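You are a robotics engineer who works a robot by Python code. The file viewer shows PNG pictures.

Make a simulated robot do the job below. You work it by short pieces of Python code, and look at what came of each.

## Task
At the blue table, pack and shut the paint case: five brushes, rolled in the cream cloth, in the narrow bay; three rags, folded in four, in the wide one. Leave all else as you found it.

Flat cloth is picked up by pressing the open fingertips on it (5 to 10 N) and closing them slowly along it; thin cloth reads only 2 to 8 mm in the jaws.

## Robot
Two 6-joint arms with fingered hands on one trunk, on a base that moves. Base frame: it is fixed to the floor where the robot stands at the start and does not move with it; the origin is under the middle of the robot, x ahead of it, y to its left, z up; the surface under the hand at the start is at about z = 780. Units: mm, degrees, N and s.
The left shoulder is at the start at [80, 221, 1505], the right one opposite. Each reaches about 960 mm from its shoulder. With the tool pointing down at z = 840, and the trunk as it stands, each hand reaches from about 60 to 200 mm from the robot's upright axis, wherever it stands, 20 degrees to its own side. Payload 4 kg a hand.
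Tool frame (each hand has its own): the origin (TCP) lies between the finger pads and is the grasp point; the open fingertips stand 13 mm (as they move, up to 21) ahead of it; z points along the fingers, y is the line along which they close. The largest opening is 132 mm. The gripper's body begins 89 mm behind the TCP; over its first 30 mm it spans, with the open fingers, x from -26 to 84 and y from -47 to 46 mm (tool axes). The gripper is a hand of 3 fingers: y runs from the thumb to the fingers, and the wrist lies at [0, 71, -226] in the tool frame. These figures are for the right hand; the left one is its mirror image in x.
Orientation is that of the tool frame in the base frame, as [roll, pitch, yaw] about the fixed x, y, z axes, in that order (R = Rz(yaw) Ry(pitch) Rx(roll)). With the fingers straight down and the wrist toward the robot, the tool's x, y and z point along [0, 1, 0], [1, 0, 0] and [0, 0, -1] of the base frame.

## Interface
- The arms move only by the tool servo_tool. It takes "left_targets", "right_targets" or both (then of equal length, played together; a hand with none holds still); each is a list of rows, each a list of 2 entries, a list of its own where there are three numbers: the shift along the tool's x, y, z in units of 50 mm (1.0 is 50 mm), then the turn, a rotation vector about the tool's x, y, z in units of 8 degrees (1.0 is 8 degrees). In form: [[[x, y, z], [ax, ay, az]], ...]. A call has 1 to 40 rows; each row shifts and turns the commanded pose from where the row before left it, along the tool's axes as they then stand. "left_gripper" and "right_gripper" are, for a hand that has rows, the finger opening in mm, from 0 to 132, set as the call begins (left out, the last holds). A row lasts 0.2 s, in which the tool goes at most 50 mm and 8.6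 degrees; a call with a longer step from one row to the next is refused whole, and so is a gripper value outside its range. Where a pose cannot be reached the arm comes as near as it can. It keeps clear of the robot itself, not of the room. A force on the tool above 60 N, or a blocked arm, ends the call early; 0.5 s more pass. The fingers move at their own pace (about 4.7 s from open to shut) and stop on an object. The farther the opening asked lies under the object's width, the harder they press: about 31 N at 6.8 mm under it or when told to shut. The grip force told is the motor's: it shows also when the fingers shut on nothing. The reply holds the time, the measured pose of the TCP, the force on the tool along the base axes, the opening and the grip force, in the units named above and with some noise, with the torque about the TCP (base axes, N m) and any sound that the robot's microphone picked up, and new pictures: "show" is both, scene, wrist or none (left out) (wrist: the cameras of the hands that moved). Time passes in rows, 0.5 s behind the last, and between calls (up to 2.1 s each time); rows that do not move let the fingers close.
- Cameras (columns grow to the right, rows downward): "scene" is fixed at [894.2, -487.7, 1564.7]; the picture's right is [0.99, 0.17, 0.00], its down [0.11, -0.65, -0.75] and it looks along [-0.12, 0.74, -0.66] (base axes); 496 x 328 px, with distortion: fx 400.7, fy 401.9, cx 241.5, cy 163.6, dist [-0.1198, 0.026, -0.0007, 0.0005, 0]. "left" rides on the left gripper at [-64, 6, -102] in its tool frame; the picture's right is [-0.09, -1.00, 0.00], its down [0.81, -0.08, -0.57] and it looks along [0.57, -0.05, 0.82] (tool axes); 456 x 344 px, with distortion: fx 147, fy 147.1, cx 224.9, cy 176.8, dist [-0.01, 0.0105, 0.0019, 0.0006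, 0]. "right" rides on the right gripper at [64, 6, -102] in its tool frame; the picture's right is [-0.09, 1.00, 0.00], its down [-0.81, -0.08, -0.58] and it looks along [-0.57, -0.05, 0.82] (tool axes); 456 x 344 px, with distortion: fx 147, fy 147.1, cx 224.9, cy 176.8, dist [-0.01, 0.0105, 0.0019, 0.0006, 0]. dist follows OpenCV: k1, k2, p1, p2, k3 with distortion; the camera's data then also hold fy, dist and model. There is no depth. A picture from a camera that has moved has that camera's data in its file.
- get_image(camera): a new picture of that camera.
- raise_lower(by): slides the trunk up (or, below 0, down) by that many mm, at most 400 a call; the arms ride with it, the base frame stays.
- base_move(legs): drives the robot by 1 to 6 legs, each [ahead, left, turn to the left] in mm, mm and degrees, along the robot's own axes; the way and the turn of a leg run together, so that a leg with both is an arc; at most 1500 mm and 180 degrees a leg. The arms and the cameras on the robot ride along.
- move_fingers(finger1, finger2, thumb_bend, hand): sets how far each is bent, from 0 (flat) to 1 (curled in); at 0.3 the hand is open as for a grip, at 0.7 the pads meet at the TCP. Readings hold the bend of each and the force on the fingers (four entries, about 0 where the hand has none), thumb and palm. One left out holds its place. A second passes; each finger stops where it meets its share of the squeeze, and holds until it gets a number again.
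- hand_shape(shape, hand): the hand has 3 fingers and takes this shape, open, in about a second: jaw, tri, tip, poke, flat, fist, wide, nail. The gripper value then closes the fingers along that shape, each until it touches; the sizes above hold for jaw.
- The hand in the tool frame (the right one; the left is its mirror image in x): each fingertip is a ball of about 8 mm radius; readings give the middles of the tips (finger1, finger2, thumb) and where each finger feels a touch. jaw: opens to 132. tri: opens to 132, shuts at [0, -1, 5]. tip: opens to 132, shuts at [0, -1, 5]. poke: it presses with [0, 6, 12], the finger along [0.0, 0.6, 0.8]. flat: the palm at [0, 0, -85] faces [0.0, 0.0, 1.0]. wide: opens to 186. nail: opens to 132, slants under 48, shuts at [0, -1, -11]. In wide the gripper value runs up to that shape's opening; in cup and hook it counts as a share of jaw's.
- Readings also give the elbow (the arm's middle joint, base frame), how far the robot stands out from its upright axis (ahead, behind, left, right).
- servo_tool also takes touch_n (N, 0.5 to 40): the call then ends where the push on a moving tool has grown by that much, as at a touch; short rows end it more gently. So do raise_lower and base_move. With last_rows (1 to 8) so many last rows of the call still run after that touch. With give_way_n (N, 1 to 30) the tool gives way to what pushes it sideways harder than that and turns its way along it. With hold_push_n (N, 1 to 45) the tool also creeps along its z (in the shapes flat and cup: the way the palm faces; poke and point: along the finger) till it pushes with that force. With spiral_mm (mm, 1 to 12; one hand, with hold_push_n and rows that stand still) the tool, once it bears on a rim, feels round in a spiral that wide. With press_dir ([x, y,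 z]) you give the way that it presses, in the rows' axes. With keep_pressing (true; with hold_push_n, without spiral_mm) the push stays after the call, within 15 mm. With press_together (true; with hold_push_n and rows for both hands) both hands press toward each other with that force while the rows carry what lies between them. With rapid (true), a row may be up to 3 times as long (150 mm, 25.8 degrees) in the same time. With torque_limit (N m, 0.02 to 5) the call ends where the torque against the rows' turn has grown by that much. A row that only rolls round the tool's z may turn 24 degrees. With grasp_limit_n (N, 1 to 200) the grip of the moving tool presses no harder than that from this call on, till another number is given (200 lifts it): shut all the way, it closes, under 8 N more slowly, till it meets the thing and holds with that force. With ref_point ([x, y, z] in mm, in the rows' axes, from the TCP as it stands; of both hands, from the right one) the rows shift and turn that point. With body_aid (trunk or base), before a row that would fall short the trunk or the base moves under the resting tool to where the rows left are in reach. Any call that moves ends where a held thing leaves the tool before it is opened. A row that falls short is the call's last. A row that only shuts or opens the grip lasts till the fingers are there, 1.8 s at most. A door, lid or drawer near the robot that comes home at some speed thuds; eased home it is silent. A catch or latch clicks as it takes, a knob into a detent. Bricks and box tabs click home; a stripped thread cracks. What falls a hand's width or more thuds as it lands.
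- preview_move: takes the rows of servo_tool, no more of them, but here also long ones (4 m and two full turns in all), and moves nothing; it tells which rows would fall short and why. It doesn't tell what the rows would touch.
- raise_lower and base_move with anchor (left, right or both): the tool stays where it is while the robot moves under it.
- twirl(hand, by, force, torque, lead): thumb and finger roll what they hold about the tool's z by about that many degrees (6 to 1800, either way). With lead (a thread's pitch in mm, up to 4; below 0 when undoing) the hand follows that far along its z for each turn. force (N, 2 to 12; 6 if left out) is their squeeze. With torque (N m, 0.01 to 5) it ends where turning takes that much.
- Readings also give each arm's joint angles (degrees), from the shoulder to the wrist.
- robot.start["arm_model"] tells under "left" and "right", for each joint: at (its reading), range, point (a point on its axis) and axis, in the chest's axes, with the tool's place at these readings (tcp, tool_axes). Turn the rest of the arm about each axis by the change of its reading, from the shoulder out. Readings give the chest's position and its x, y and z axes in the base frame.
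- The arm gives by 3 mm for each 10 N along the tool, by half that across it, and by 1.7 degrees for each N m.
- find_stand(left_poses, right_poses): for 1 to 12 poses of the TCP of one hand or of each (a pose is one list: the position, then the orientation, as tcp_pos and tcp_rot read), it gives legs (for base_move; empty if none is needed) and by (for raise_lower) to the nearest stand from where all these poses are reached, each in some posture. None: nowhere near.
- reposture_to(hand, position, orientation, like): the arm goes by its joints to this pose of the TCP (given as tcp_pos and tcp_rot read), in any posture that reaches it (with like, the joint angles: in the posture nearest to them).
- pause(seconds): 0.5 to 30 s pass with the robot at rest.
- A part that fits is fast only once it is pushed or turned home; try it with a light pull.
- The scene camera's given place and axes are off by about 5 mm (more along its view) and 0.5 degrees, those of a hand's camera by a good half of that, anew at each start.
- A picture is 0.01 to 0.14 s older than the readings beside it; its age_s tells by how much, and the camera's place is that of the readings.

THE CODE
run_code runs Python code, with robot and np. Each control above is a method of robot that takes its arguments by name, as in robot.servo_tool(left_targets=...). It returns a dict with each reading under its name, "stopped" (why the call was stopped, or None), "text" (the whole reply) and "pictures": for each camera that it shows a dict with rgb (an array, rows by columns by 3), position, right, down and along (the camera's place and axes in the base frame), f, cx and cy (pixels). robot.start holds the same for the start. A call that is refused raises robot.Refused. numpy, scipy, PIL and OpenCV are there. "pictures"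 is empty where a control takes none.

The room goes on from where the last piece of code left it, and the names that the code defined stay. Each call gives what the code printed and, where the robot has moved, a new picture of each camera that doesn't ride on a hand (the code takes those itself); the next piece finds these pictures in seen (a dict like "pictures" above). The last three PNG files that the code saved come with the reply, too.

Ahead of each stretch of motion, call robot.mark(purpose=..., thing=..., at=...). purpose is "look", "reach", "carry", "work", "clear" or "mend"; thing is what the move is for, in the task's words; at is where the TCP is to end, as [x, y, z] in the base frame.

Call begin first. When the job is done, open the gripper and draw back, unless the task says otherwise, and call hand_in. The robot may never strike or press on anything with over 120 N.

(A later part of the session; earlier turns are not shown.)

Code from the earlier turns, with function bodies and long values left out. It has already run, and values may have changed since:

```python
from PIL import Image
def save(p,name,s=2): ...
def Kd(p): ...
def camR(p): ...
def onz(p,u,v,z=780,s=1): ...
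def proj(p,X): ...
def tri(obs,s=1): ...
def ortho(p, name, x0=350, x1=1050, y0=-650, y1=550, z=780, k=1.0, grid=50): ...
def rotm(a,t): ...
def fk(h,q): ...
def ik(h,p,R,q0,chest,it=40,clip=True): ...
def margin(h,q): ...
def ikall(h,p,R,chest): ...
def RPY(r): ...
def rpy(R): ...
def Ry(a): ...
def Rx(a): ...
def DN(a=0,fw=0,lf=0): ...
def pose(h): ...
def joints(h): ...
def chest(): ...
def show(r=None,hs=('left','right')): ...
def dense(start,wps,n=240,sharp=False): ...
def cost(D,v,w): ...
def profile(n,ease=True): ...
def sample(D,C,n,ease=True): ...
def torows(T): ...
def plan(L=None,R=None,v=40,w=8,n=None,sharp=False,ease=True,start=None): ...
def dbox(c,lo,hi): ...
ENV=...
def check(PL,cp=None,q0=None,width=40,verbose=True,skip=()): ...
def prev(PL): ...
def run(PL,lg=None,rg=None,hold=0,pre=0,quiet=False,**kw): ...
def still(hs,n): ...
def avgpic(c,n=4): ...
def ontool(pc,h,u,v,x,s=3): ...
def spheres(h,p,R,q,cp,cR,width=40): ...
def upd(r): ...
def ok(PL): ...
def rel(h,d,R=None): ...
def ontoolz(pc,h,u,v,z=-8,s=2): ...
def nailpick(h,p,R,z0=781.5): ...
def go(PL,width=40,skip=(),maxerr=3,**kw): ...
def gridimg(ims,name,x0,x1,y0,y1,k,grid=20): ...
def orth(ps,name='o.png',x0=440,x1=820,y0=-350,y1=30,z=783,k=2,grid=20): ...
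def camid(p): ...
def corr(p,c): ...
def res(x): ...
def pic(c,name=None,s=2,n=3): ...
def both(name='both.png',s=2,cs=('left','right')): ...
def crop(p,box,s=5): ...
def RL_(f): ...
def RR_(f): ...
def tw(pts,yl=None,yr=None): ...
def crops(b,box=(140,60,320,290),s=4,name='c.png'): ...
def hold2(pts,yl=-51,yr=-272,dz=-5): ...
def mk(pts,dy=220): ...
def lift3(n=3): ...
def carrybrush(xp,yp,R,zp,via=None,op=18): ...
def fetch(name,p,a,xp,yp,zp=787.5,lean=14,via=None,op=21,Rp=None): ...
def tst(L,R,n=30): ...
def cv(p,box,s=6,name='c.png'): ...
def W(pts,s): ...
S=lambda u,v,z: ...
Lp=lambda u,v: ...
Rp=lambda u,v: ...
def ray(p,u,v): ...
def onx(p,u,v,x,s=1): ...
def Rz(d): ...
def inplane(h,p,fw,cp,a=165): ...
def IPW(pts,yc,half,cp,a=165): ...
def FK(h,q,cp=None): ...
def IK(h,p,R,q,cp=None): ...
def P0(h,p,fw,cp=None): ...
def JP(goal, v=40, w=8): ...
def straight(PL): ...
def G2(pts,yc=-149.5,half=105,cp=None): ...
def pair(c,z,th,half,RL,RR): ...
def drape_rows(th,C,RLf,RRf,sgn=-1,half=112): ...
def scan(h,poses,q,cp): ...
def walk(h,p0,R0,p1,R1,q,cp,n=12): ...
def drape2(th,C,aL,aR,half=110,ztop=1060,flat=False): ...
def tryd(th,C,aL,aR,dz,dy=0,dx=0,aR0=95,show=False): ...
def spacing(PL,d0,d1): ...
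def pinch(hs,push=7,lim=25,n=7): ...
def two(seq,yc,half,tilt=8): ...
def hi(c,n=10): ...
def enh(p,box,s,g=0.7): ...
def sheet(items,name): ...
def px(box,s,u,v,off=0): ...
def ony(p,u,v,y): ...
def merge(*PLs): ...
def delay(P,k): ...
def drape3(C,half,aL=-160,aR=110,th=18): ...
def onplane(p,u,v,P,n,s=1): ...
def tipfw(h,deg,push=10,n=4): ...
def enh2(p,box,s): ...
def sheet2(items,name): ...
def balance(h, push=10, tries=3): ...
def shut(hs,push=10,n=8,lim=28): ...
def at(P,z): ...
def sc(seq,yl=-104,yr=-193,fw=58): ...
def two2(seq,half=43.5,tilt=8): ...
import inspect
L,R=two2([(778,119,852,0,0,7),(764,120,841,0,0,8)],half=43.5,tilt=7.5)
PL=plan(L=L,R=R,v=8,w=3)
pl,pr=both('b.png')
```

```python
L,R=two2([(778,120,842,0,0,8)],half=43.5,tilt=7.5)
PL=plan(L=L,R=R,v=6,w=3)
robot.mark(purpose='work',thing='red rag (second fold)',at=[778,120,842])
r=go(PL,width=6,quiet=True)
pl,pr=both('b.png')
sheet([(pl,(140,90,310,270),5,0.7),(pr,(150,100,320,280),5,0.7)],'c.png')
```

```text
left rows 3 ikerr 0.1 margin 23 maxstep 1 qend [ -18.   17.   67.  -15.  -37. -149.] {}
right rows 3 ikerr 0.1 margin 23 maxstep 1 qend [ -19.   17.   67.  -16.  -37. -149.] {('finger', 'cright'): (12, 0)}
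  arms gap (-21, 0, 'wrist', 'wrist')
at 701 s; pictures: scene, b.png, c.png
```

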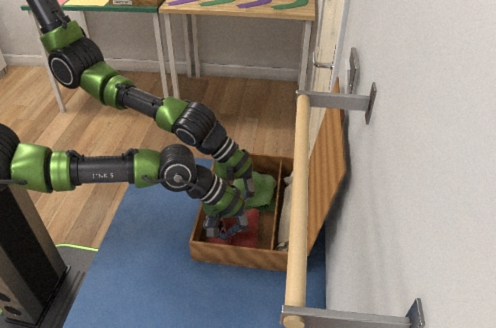

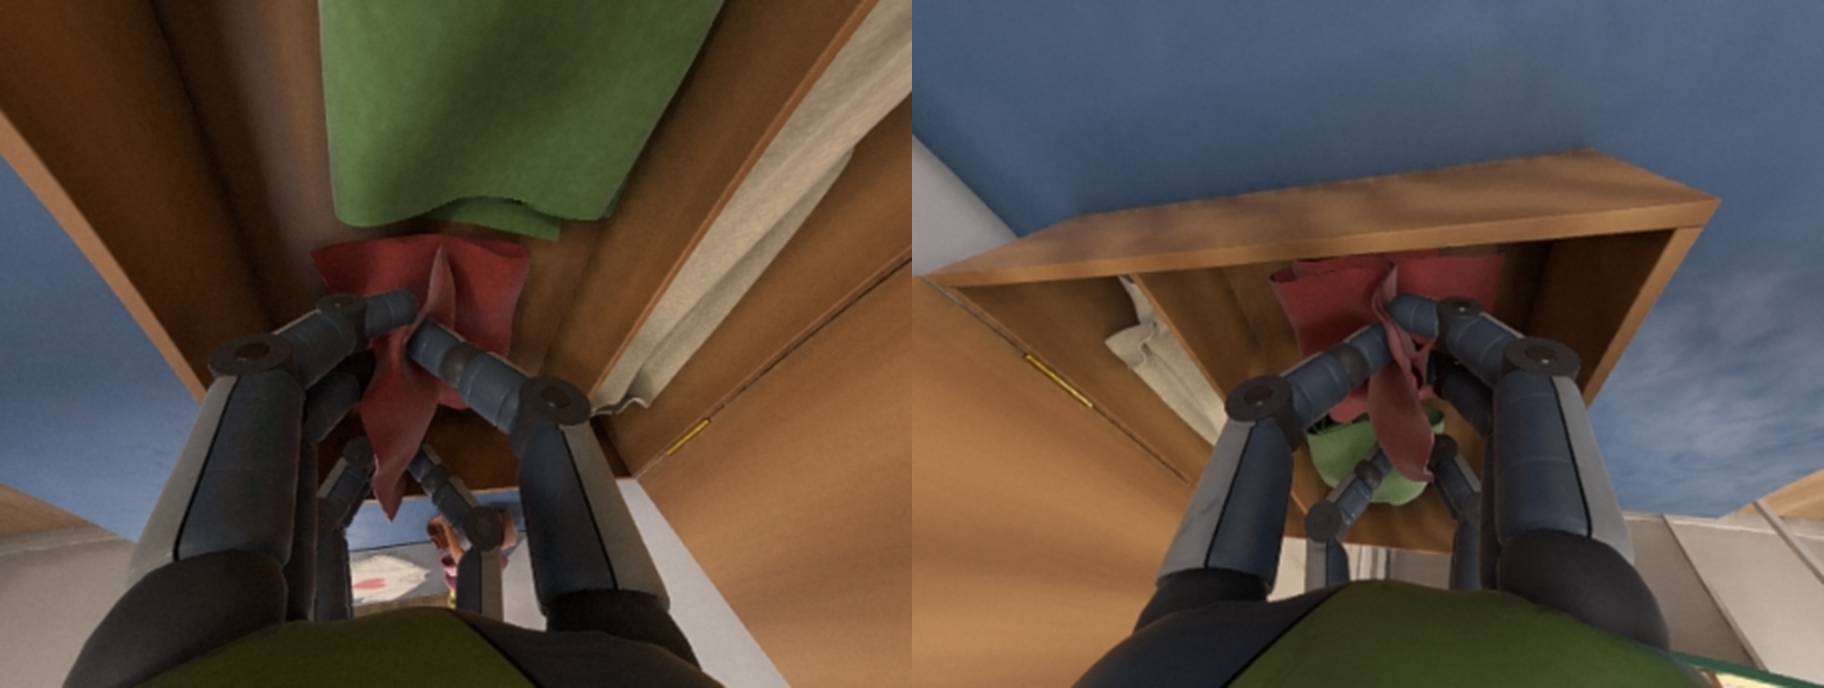

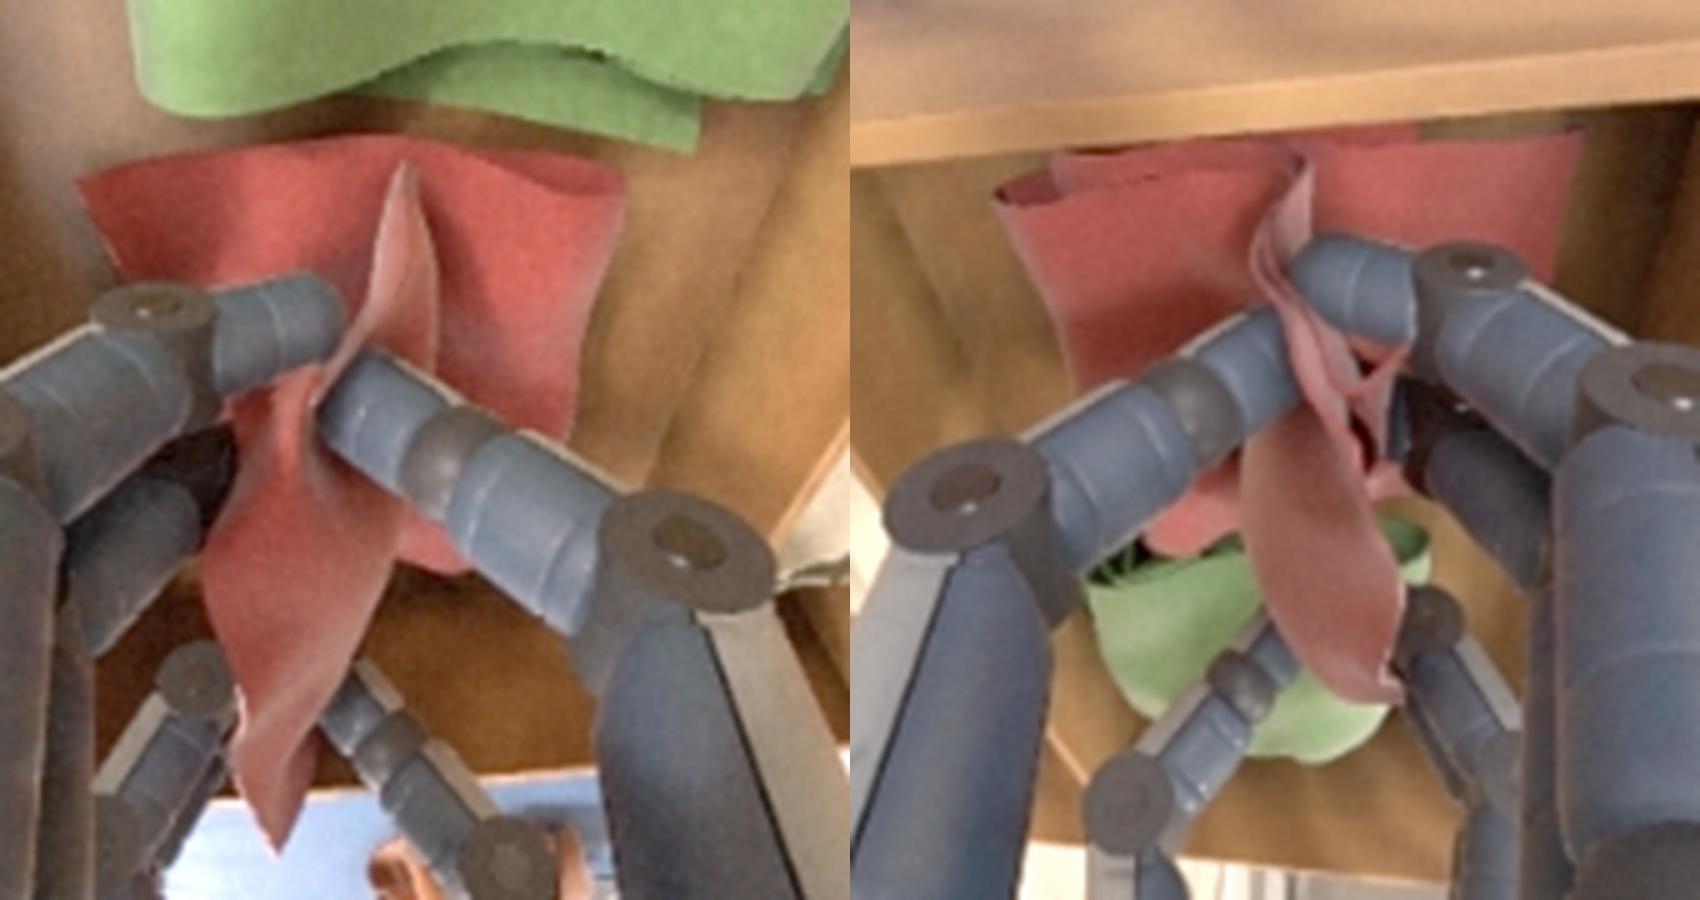

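```python
L,R=two2([(792,120,864,0,0,6),(808,120,876,0,0,6),(808,120,860,0,0,8),(801,120,843,0,0,10),(796,120,835,0,0,12)],half=43.5,tilt=7.5)
PL=plan(L=L,R=R,v=10,w=3)
robot.mark(purpose='work',thing='red rag (second fold)',at=[796,120,835])
r=go(PL,width=6,quiet=True)
pl,pr=both('b.png')
sheet([(pl,(120,90,290,270),5,0.7),(pr,(160,100,330,280),5,0.7)],'c.png')
```

```text
left rows 11 ikerr 0.2 margin 18 maxstep 3 qend [ -18.   18.   63.  -20.  -31. -144.] {}
right rows 11 ikerr 0.2 margin 19 maxstep 3 qend [ -19.   18.   62.  -21.  -31. -144.] {('finger', 'cright'): (13, 11)}
  arms gap (-22, 6, 'wrist', 'wrist')
at 704 s; pictures: scene, b.png, c.png
```

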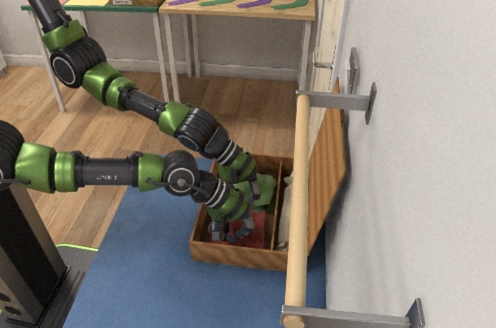

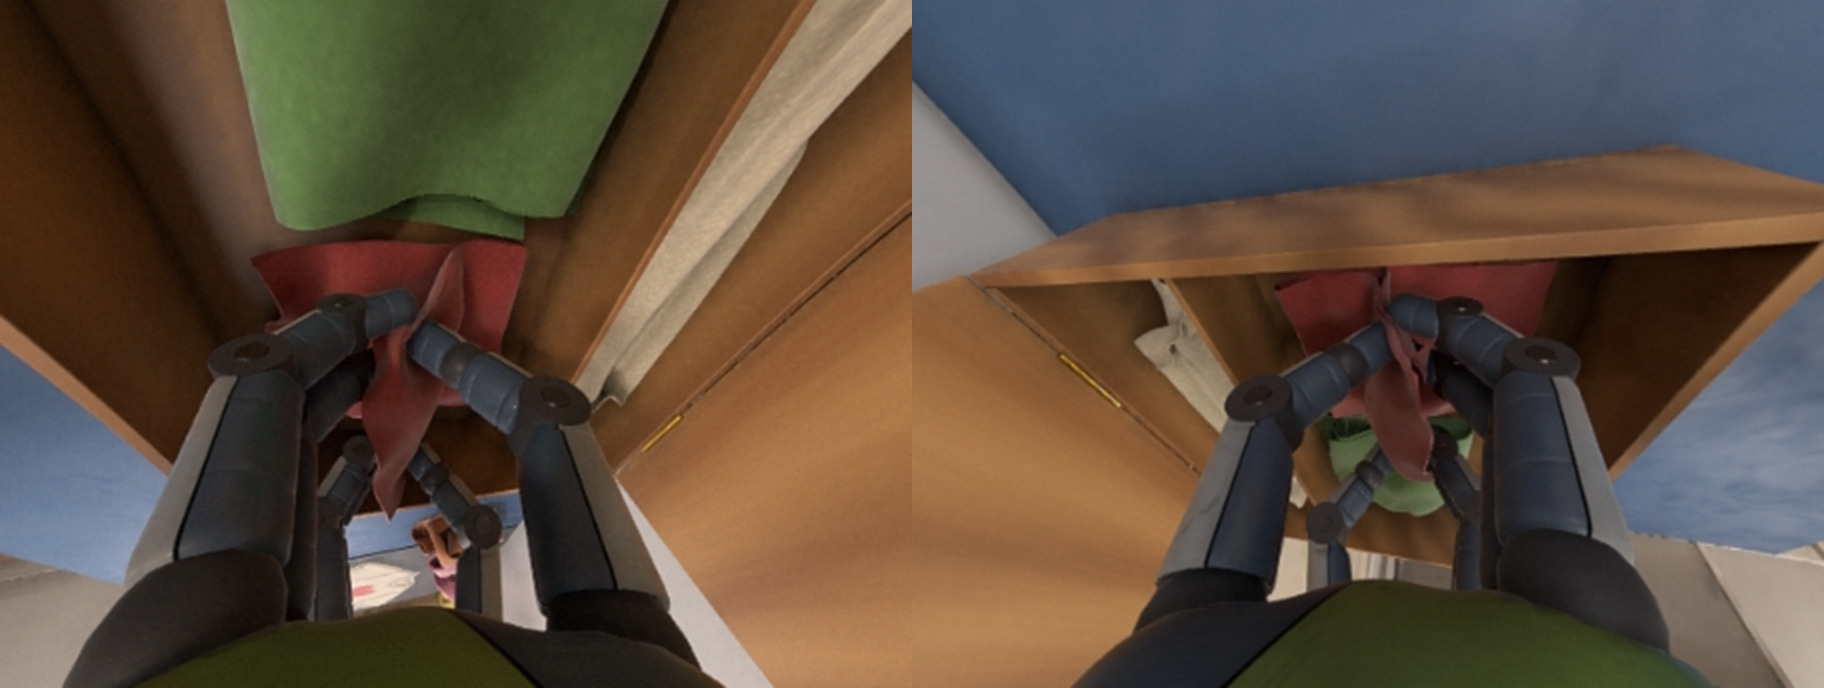

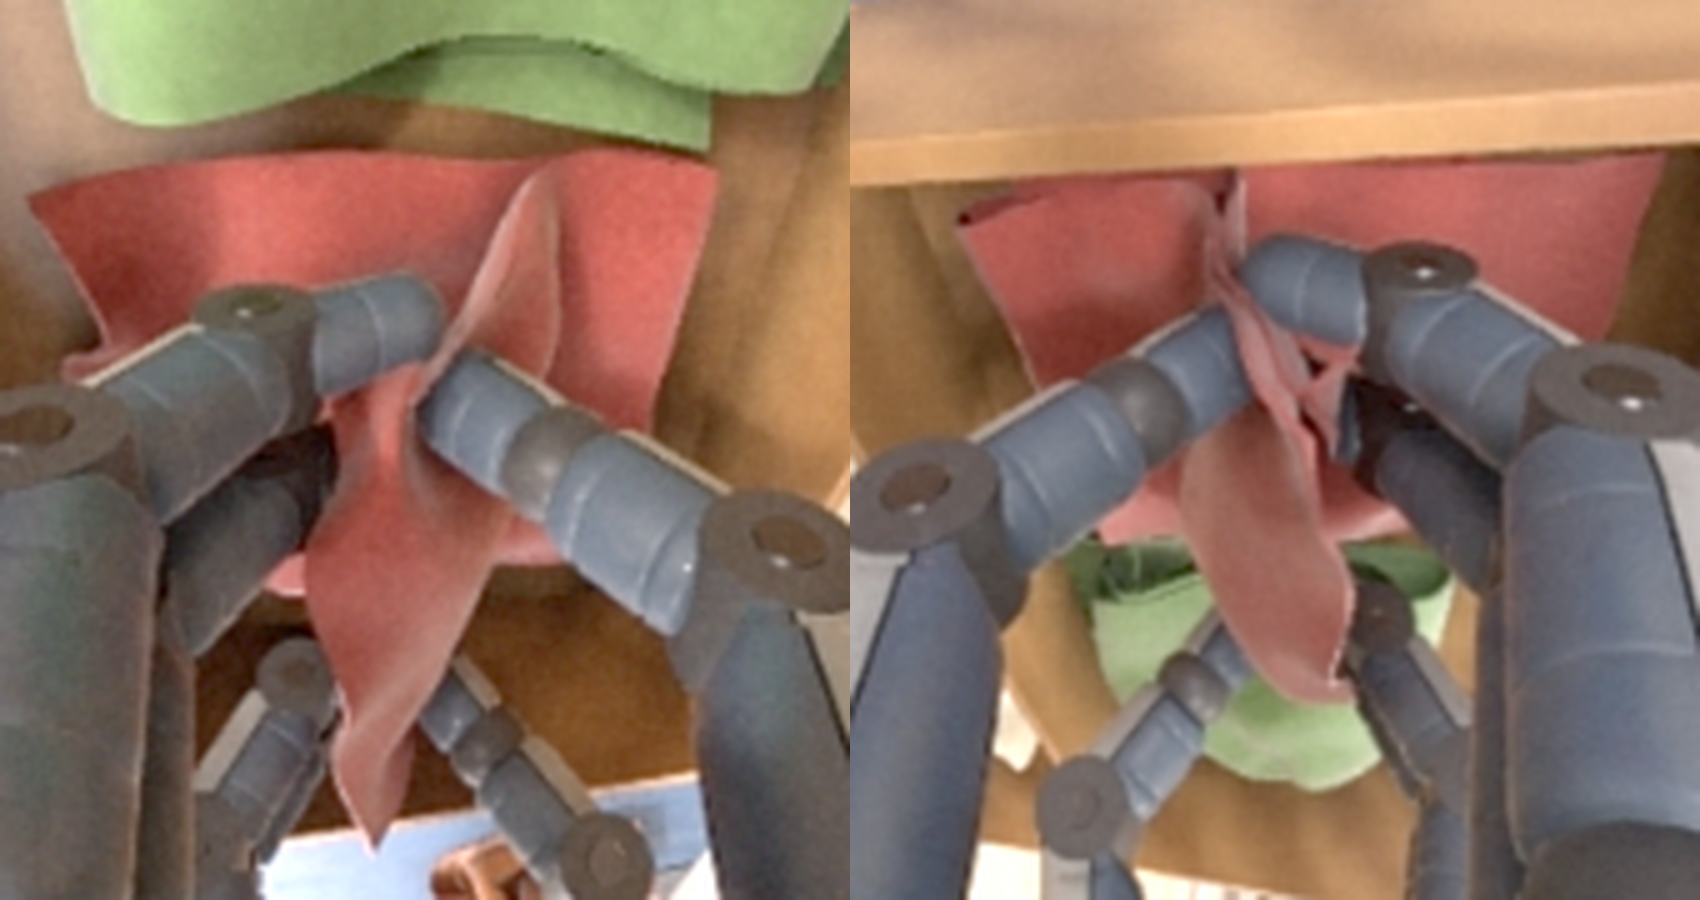

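```python
L,R=two2([(776,120,838,0,0,11),(756,120,846,0,0,9),(741,120,862,0,0,8),(736,120,900,0,0,8),(736,120,960,0,0,8)],half=43.5,tilt=7.5)
PL=plan(L=L,R=R,v=14,w=3)
robot.mark(purpose='clear',thing='red rag',at=[736,120,960])
r=go(PL,width=28,lg=28,rg=28,pre=4)
pl,pr=both('b.png')
```

```text
left rows 14 ikerr 0.3 margin 18 maxstep 4 qend [ -20.   10.   96.  -12.  -59. -154.] {('finger', 'cfront'): (4, 5)}
right rows 14 ikerr 0.3 margin 18 maxstep 4 qend [ -20.   10.   96.  -12.  -59. -154.] {('finger', 'cright'): (13, 3), ('finger', 'cfront'): (4, 5)}
  arms gap (-23, 14, 'wrist', 'wrist')
t 708.8 stopped None base [140.8, 117.9, 0.1] chest [146.2, 118.6, 1477.1] 
  left [735.7, 163.8, 959.9] [-172.1, -7.9, -89.0] F [0.6, 0.4, 0.1] w 29.0 g 0.1 q [ -19.8    8.9   97.5  -12.   -59.3 -153.9] ff [0.0, 0.0, 0.0, 0.1, 0.0, 0.0]
  right [735.3, 76.5, 959.7] [-171.7, 7.6, -91.4] F [1.1, 1.3, -1.4] w 27.0 g 0.0 q [ -20.7    9.    97.3  -13.3  -59.2 -152.8] ff [0.0, 0.0, 0.0, 0.0, 0.1, 0.0]
at 709 s; pictures: scene, b.png
```

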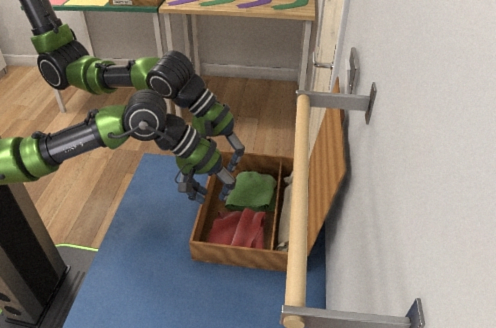

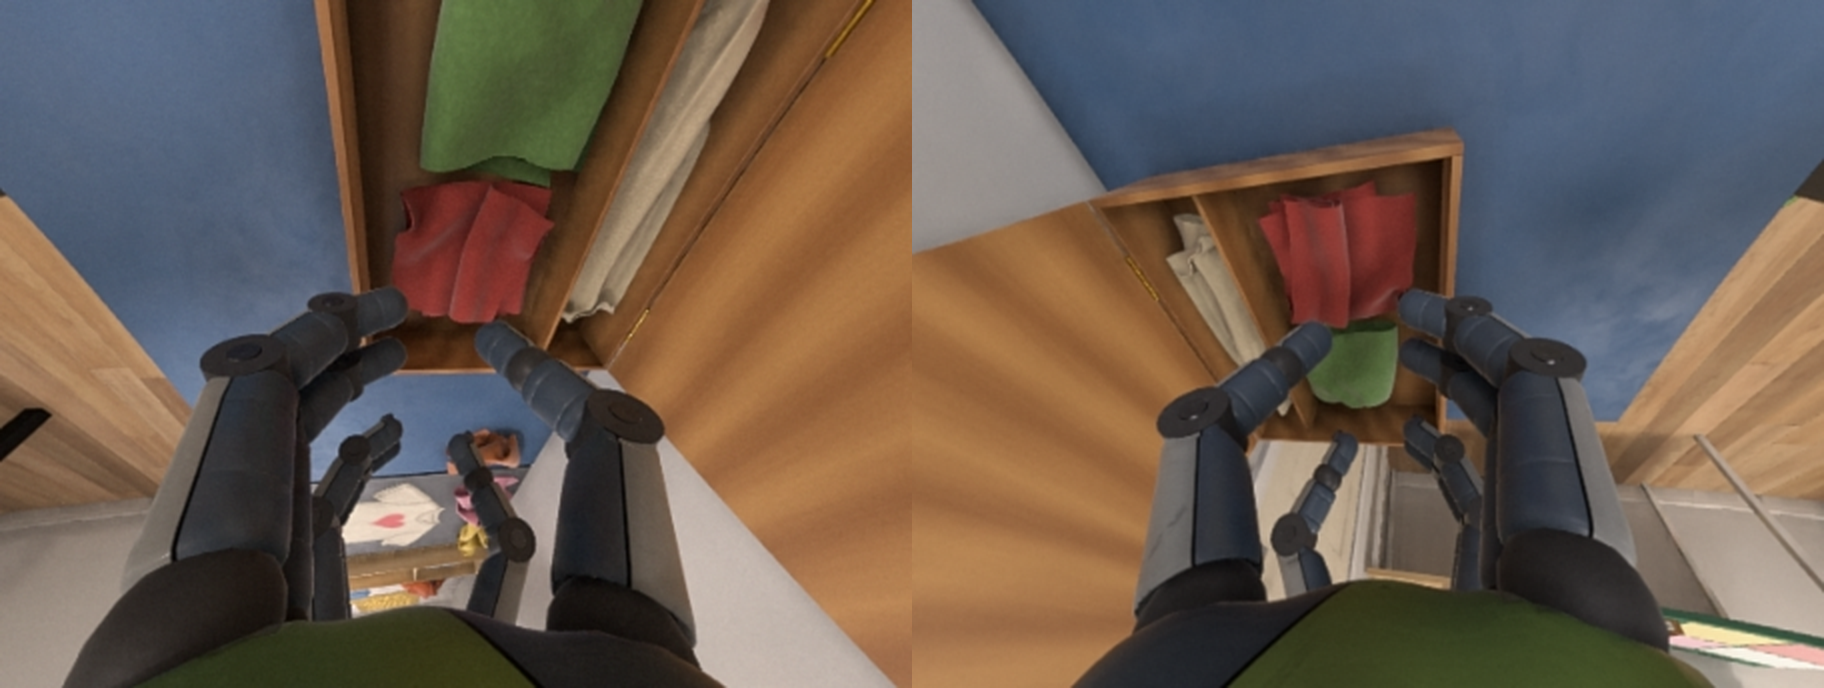

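```python
pl=hi('left'); pr=hi('right'); ps=hi('scene')
sheet([(pl,(185,75,295,175),8,0.7),(pr,(160,80,270,180),8,0.7)],'c.png')
cv(ps,(190,160,300,260),10,'s.png')
orth([pl,pr,ps],'o.png',x0=680,x1=900,y0=30,y1=230,z=808,k=3)
```

```text
at 709 s; pictures: c.png, s.png, o.png
```

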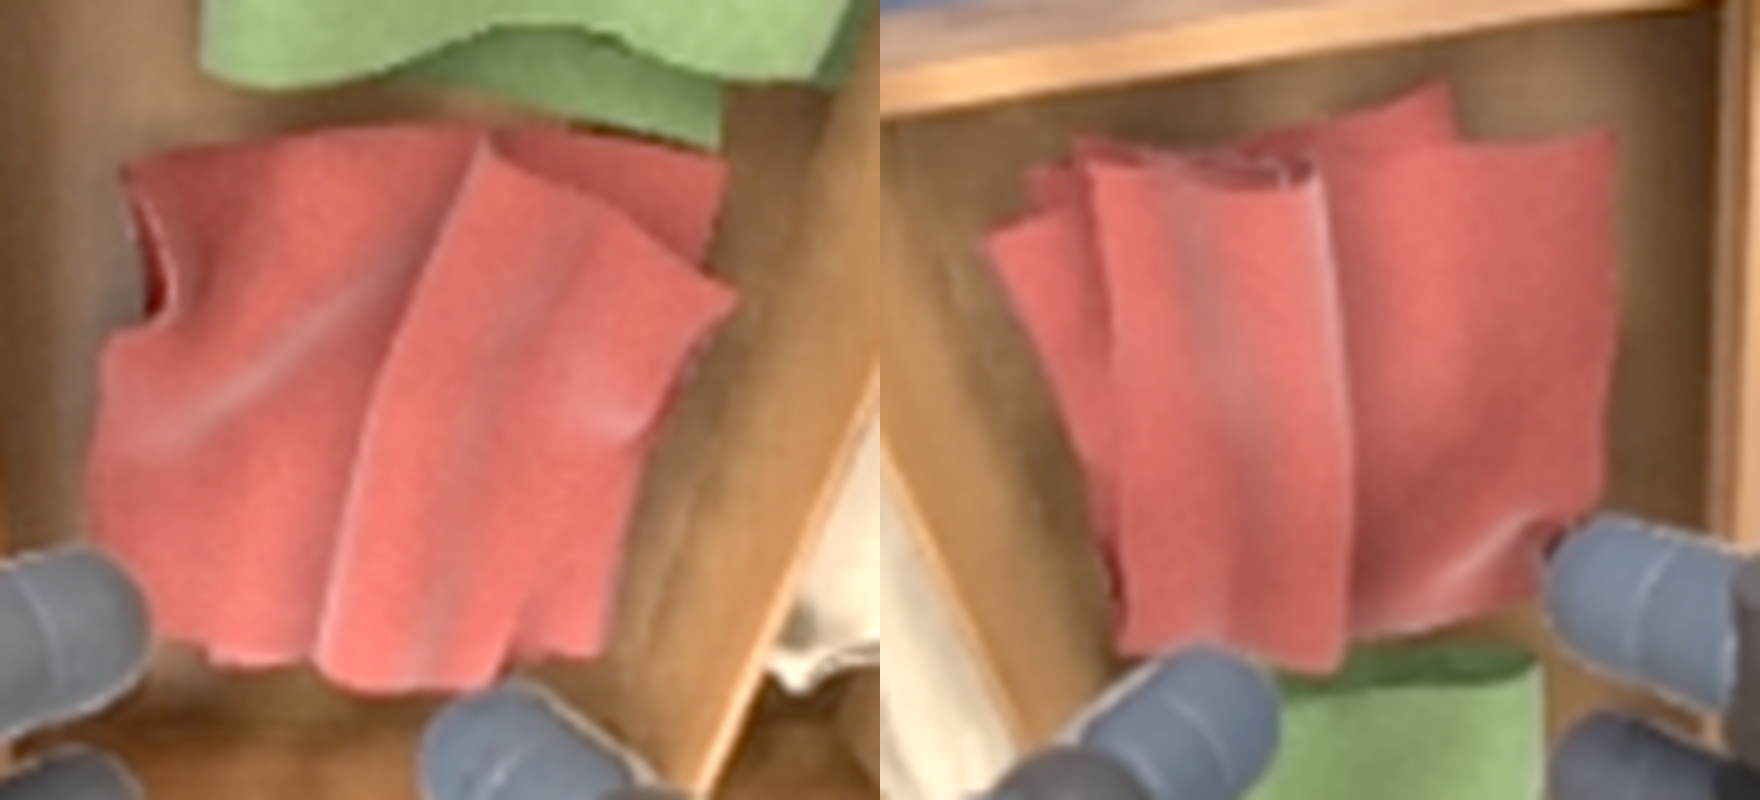

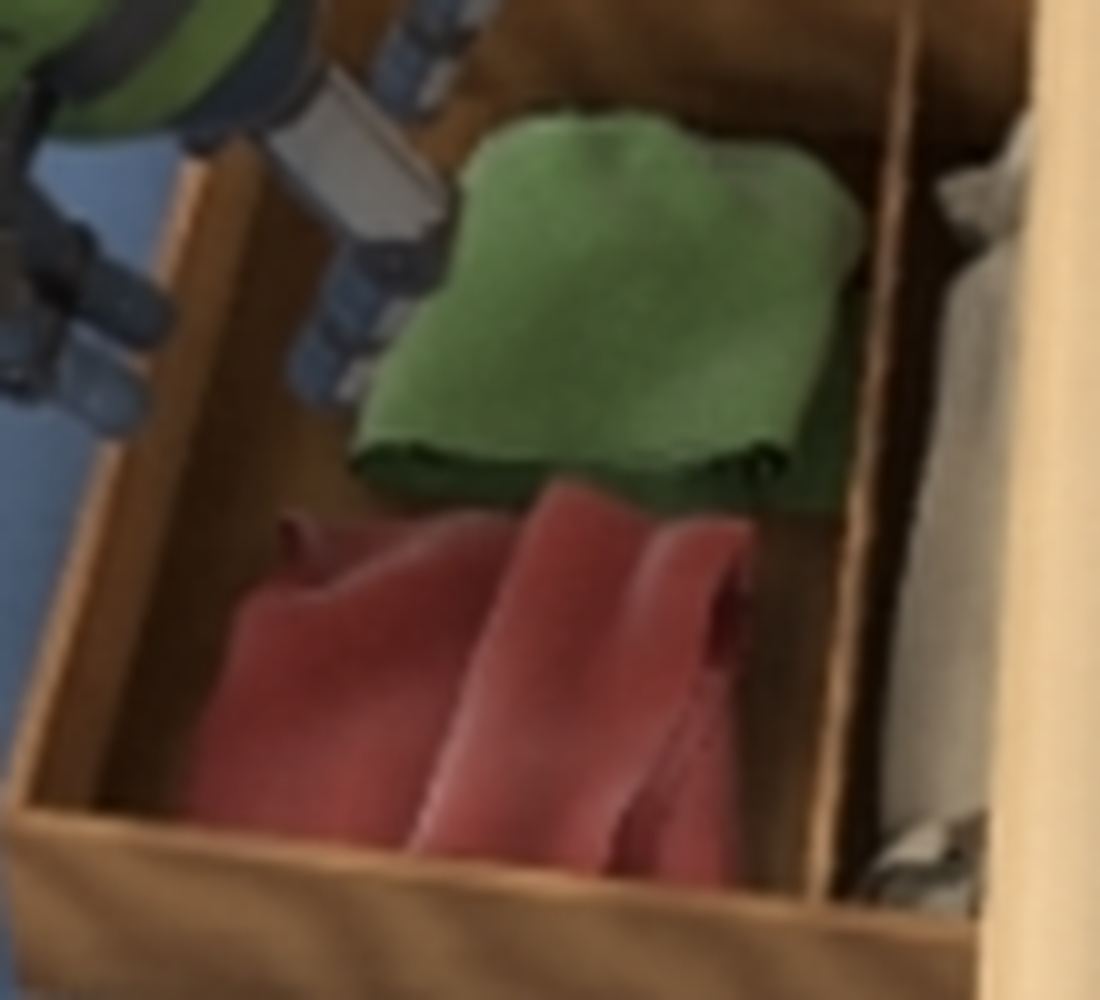

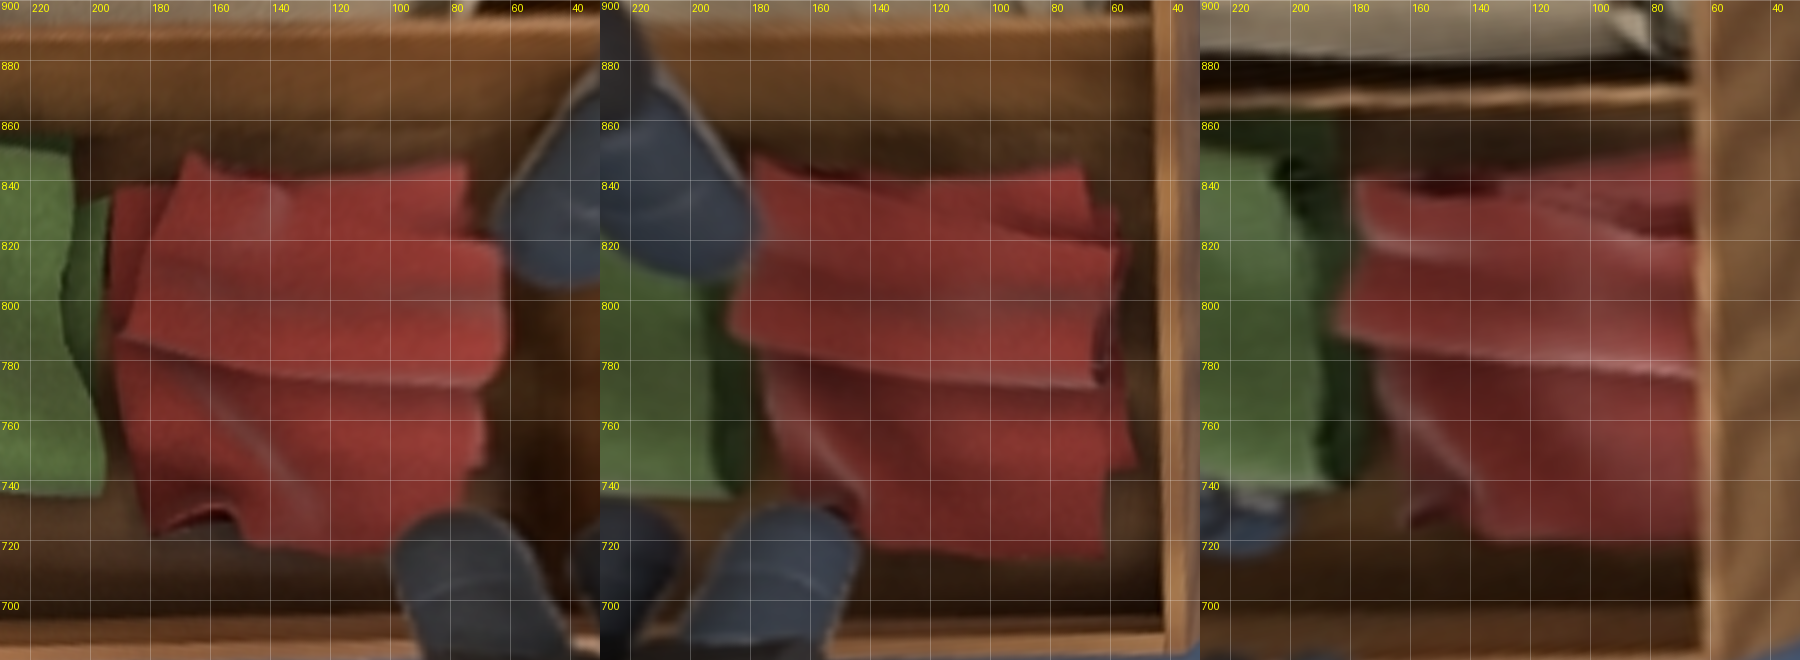

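```python
bl=(185,75,295,175); br=(160,80,270,180); bs=(190,160,300,260)
def L_(u,v): return (pl,)+px(bl,8,u,v)
def R_(u,v): return (pr,)+px(br,8,u,v,880)
def S_(u,v): return (ps,)+px(bs,10,u,v)
print('flap left corner',tri([L_(738,297),R_(1122,650),S_(750,525)]), tri([L_(738,297),R_(1122,650)]))
print('crease left',tri([L_(487,140),R_(1335,668),S_(560,485)]))
print('flap right corner',tri([L_(515,640),R_(1088,165)]),tri([L_(495,685),R_(1088,165)]))
print('crease right',tri([L_(320,668),R_(1318,178)]))
print('fold right',tri([L_(605,655),R_(985,245)]))
print('lower right',tri([L_(212,660),R_(1445,82)]))
print('pleat',tri([L_(635,435),S_(690,690)]))
print('fold left',onz(*L_(725,160),797))
sheet([(pl,(225,80,290,170),11,0.6),(pr,(165,85,230,175),11,0.6)],'c.png')
Image.fromarray(enh(ps,(225,200,280,255),18,0.6)).save('s.png')
```

```text
flap left corner (array([842.1, 170.1, 818.3]), [1.6, 0.8, 1.5]) (array([842.4, 170.6, 818.9]), [1.0, 1.0])
crease left (array([790.5, 189.5, 802.2]), [0.1, 0.9, 0.8])
flap right corner (array([829.7,  63.9, 785.1]), [2.2, 2.2]) (array([821.7,  59.9, 801.4]), [1.3, 1.3])
crease right (array([772.8,  65.9, 804.7]), [0.9, 0.9])
fold right (array([848.9,  72.6, 803.8]), [1.2, 1.2])
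lower right (array([747.3,  55.2, 787.9]), [0.3, 0.3])
pleat (array([835.8, 131.1, 801.1]), [4.2, 4.2])
fold left [842.1 189.6 797. ]
at 709 s; pictures: c.png, s.png
```

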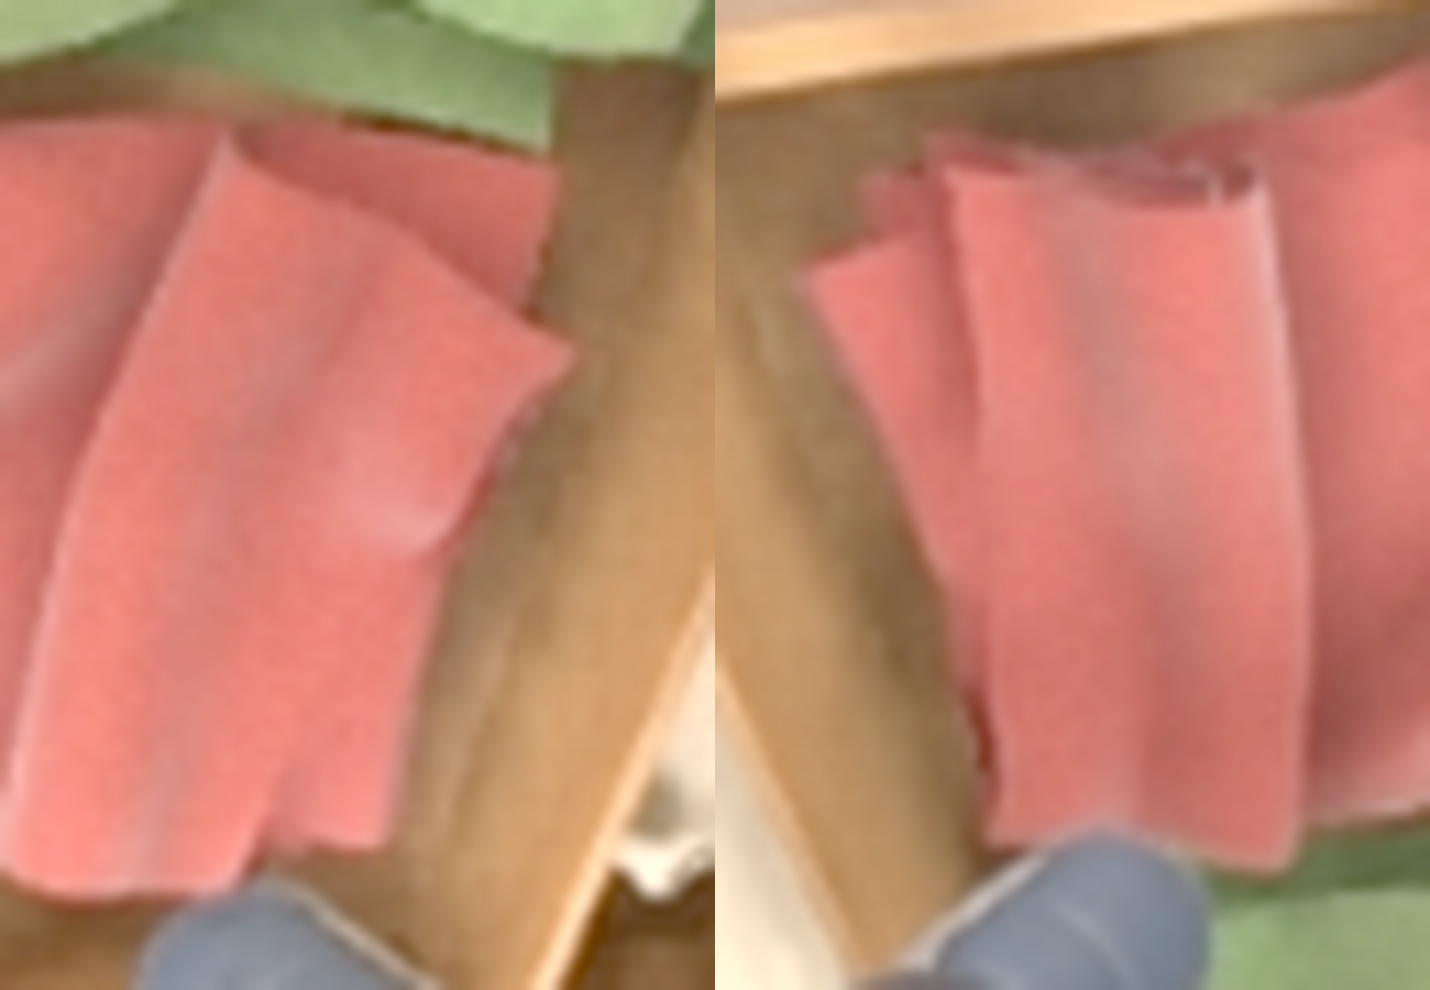

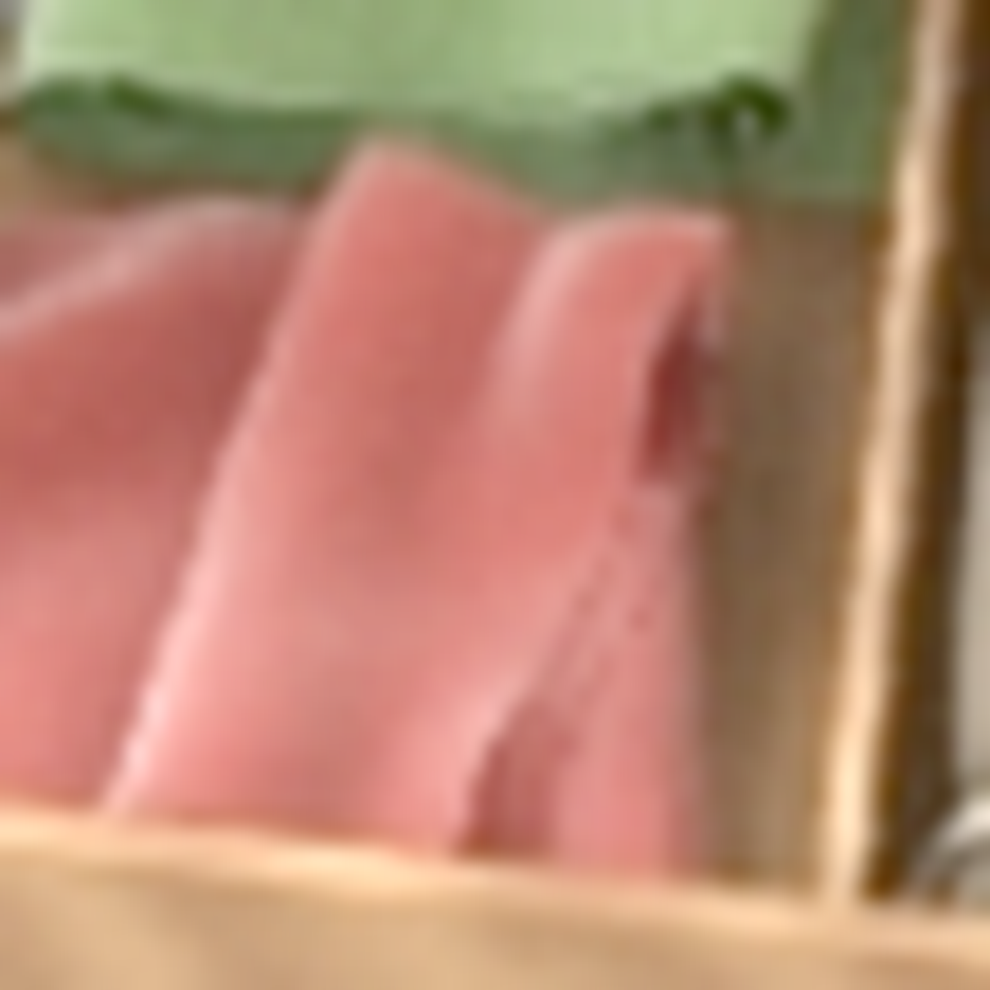

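```python
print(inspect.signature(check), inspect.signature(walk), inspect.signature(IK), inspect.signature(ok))
print(ENV)
for a in (-90,-105,-120,-135,-150):
  for fw in (0,8):
    PL=plan(L=[((800,175,900),DN((a-179)/2,fw,0)),((826,170,850),DN(a,fw,0)),((826,170,813),DN(a,fw,0))],R=[((700,-80,1000),DN(170,8,0))],v=25,w=7)
    print(a,fw); check(PL,width=40)
```

```text
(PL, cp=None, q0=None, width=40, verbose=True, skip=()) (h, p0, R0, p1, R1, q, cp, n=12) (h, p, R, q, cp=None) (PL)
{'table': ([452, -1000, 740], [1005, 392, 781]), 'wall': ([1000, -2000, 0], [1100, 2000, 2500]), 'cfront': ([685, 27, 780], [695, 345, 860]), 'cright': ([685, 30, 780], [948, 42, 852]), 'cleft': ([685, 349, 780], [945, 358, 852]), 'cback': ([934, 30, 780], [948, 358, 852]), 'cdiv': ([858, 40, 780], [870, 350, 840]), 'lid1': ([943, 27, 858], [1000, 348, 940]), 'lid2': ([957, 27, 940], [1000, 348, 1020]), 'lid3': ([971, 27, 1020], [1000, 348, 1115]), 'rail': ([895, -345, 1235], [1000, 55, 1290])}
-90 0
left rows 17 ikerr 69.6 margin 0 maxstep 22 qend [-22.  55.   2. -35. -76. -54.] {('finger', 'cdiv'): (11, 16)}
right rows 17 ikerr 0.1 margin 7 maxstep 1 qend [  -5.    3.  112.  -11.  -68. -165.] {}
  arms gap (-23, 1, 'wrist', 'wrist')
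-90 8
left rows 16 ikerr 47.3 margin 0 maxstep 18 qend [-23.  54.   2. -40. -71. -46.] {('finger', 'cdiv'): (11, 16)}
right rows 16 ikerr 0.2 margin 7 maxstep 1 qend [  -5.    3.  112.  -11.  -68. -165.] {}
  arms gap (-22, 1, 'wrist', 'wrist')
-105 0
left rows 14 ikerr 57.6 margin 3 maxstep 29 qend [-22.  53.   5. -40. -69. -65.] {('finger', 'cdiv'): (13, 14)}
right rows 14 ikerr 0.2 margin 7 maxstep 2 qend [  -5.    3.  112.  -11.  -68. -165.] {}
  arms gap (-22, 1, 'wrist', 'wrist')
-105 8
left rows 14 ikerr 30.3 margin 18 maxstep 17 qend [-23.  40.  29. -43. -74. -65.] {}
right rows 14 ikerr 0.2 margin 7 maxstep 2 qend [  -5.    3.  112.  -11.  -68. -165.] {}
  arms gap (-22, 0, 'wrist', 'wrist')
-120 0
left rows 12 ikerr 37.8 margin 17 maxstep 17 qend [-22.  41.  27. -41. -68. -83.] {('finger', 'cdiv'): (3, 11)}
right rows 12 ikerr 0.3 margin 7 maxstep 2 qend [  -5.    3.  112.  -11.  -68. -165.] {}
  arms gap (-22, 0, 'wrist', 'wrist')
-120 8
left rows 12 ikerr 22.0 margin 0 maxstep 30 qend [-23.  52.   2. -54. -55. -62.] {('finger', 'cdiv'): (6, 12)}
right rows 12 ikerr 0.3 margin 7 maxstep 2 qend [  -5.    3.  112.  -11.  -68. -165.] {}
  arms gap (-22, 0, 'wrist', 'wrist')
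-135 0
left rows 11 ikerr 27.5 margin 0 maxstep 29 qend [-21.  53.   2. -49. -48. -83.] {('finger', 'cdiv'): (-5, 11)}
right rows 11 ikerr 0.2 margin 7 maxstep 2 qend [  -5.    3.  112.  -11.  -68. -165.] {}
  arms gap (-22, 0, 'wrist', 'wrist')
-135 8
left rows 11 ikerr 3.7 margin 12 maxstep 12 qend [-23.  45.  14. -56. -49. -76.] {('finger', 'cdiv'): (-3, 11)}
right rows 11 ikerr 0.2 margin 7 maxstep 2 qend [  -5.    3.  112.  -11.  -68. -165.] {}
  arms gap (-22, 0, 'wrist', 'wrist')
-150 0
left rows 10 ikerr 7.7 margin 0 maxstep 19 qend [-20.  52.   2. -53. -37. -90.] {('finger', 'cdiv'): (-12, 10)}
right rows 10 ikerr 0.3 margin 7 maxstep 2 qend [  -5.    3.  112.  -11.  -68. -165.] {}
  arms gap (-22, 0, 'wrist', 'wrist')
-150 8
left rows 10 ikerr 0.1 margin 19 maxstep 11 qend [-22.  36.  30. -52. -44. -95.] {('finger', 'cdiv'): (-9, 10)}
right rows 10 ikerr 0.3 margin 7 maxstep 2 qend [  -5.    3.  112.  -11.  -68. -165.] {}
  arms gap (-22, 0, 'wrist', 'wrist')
at 709 s; pictures: none, as the robot has not moved
```

```python
c0,cR=chest(); print(c0)
for dz in (-60,-100):
 for a,fw in ((-105,4),(-120,4),(-135,4)):
    PL=plan(L=[((800,175,900),DN((a-179)/2,fw,0)),((826,170,850),DN(a,fw,0)),((826,170,813),DN(a,fw,0))],v=25,w=7)
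    print(dz,a,fw); 
    try: check(PL,cp=c0+[0,0,dz],width=40)
    except Exception as e: print('E',e); check(PL,cp=(c0+[0,0,dz],cR),width=40)
```

```text
[ 146.2  118.6 1477.1]
-60 -105 4
left rows 14 ikerr 31.0 margin 11 maxstep 17 qend [-23.  51.  15. -43. -74. -66.] {('finger', 'cdiv'): (14, 14)}
  arms gap (-54, 8, 'wrist', 'palm')
-60 -120 4
left rows 12 ikerr 0.2 margin 18 maxstep 8 qend [-23.  43.  31. -44. -70. -82.] {('finger', 'cdiv'): (4, 11)}
  arms gap (-52, 7, 'wrist', 'palm')
-60 -135 4
left rows 11 ikerr 0.2 margin 17 maxstep 9 qend [-22.  37.  42. -43. -64. -97.] {('finger', 'cdiv'): (-4, 10)}
  arms gap (-48, 7, 'wrist', 'palm')
-100 -105 4
left rows 14 ikerr 0.2 margin 17 maxstep 8 qend [-23.  44.  35. -41. -84. -75.] {('finger', 'cdiv'): (14, 14)}
  arms gap (-53, 8, 'wrist', 'palm')
-100 -120 4
left rows 12 ikerr 0.2 margin 17 maxstep 8 qend [-23.  39.  46. -42. -78. -89.] {('finger', 'cdiv'): (4, 11)}
  arms gap (-52, 7, 'wrist', 'palm')
-100 -135 4
left rows 11 ikerr 0.2 margin 16 maxstep 8 qend [ -22.   34.   53.  -40.  -71. -104.] {('finger', 'cdiv'): (-4, 10)}
  arms gap (-48, 7, 'wrist', 'palm')
at 709 s; pictures: none, as the robot has not moved
```

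```python
RF=DN(-110,2,-6)
PL=plan(L=[((760,166,968),DN(-170,8,-7)),((826,168,962),RF)],R=[((725,0,1010),DN(176,8,5)),((715,-70,1050),DN(172,8,3))],v=25,w=7.5)
robot.mark(purpose='mend',thing='red rag (flap folded back)',at=[826,168,862])
r=go(PL,width=42,lg=42,rg=60)
r=robot.raise_lower(by=-100); upd(r)
print(pose('left')[0],pose('right')[0],chest()[0])
pl,pr=both('b.png')
```

```text
left rows 12 ikerr 0.2 margin 20 maxstep 7 qend [-20.  40.  53. -35. -90. -89.] {}
right rows 12 ikerr 0.2 margin 5 maxstep 2 qend [  -5.    8.  115.   -7.  -76. -167.] {}
  arms gap (-22, 0, 'wrist', 'wrist')
t 711.8 stopped None base [140.8, 117.9, 0.1] chest [147.0, 118.0, 1477.1] 
  left [826.6, 167.8, 961.7] [175.2, -3.8, -19.7] F [0.3, 0.4, 0.7] w 42.3 g 0.1 q [-20.6  38.6  55.4 -35.3 -90.6 -89.2] ff [0.1, 0.0, 0.0, 0.0, 0.1, 0.0]
  right [716.0, -70.2, 1050.2] [-172.8, 4.2, -97.6] F [0.4, 0.4, -1.4] w 58.9 g 0.1 q [  -4.5    7.2  116.1   -6.3  -76.1 -167.3] ff [0.0, 0.0, 0.0, 0.1, 0.1, 0.0]
[826.2 168.2 862.2] [715.8 -70.6 950.9] [ 146.5  117.9 1376.8]
at 714 s; pictures: scene, b.png
```

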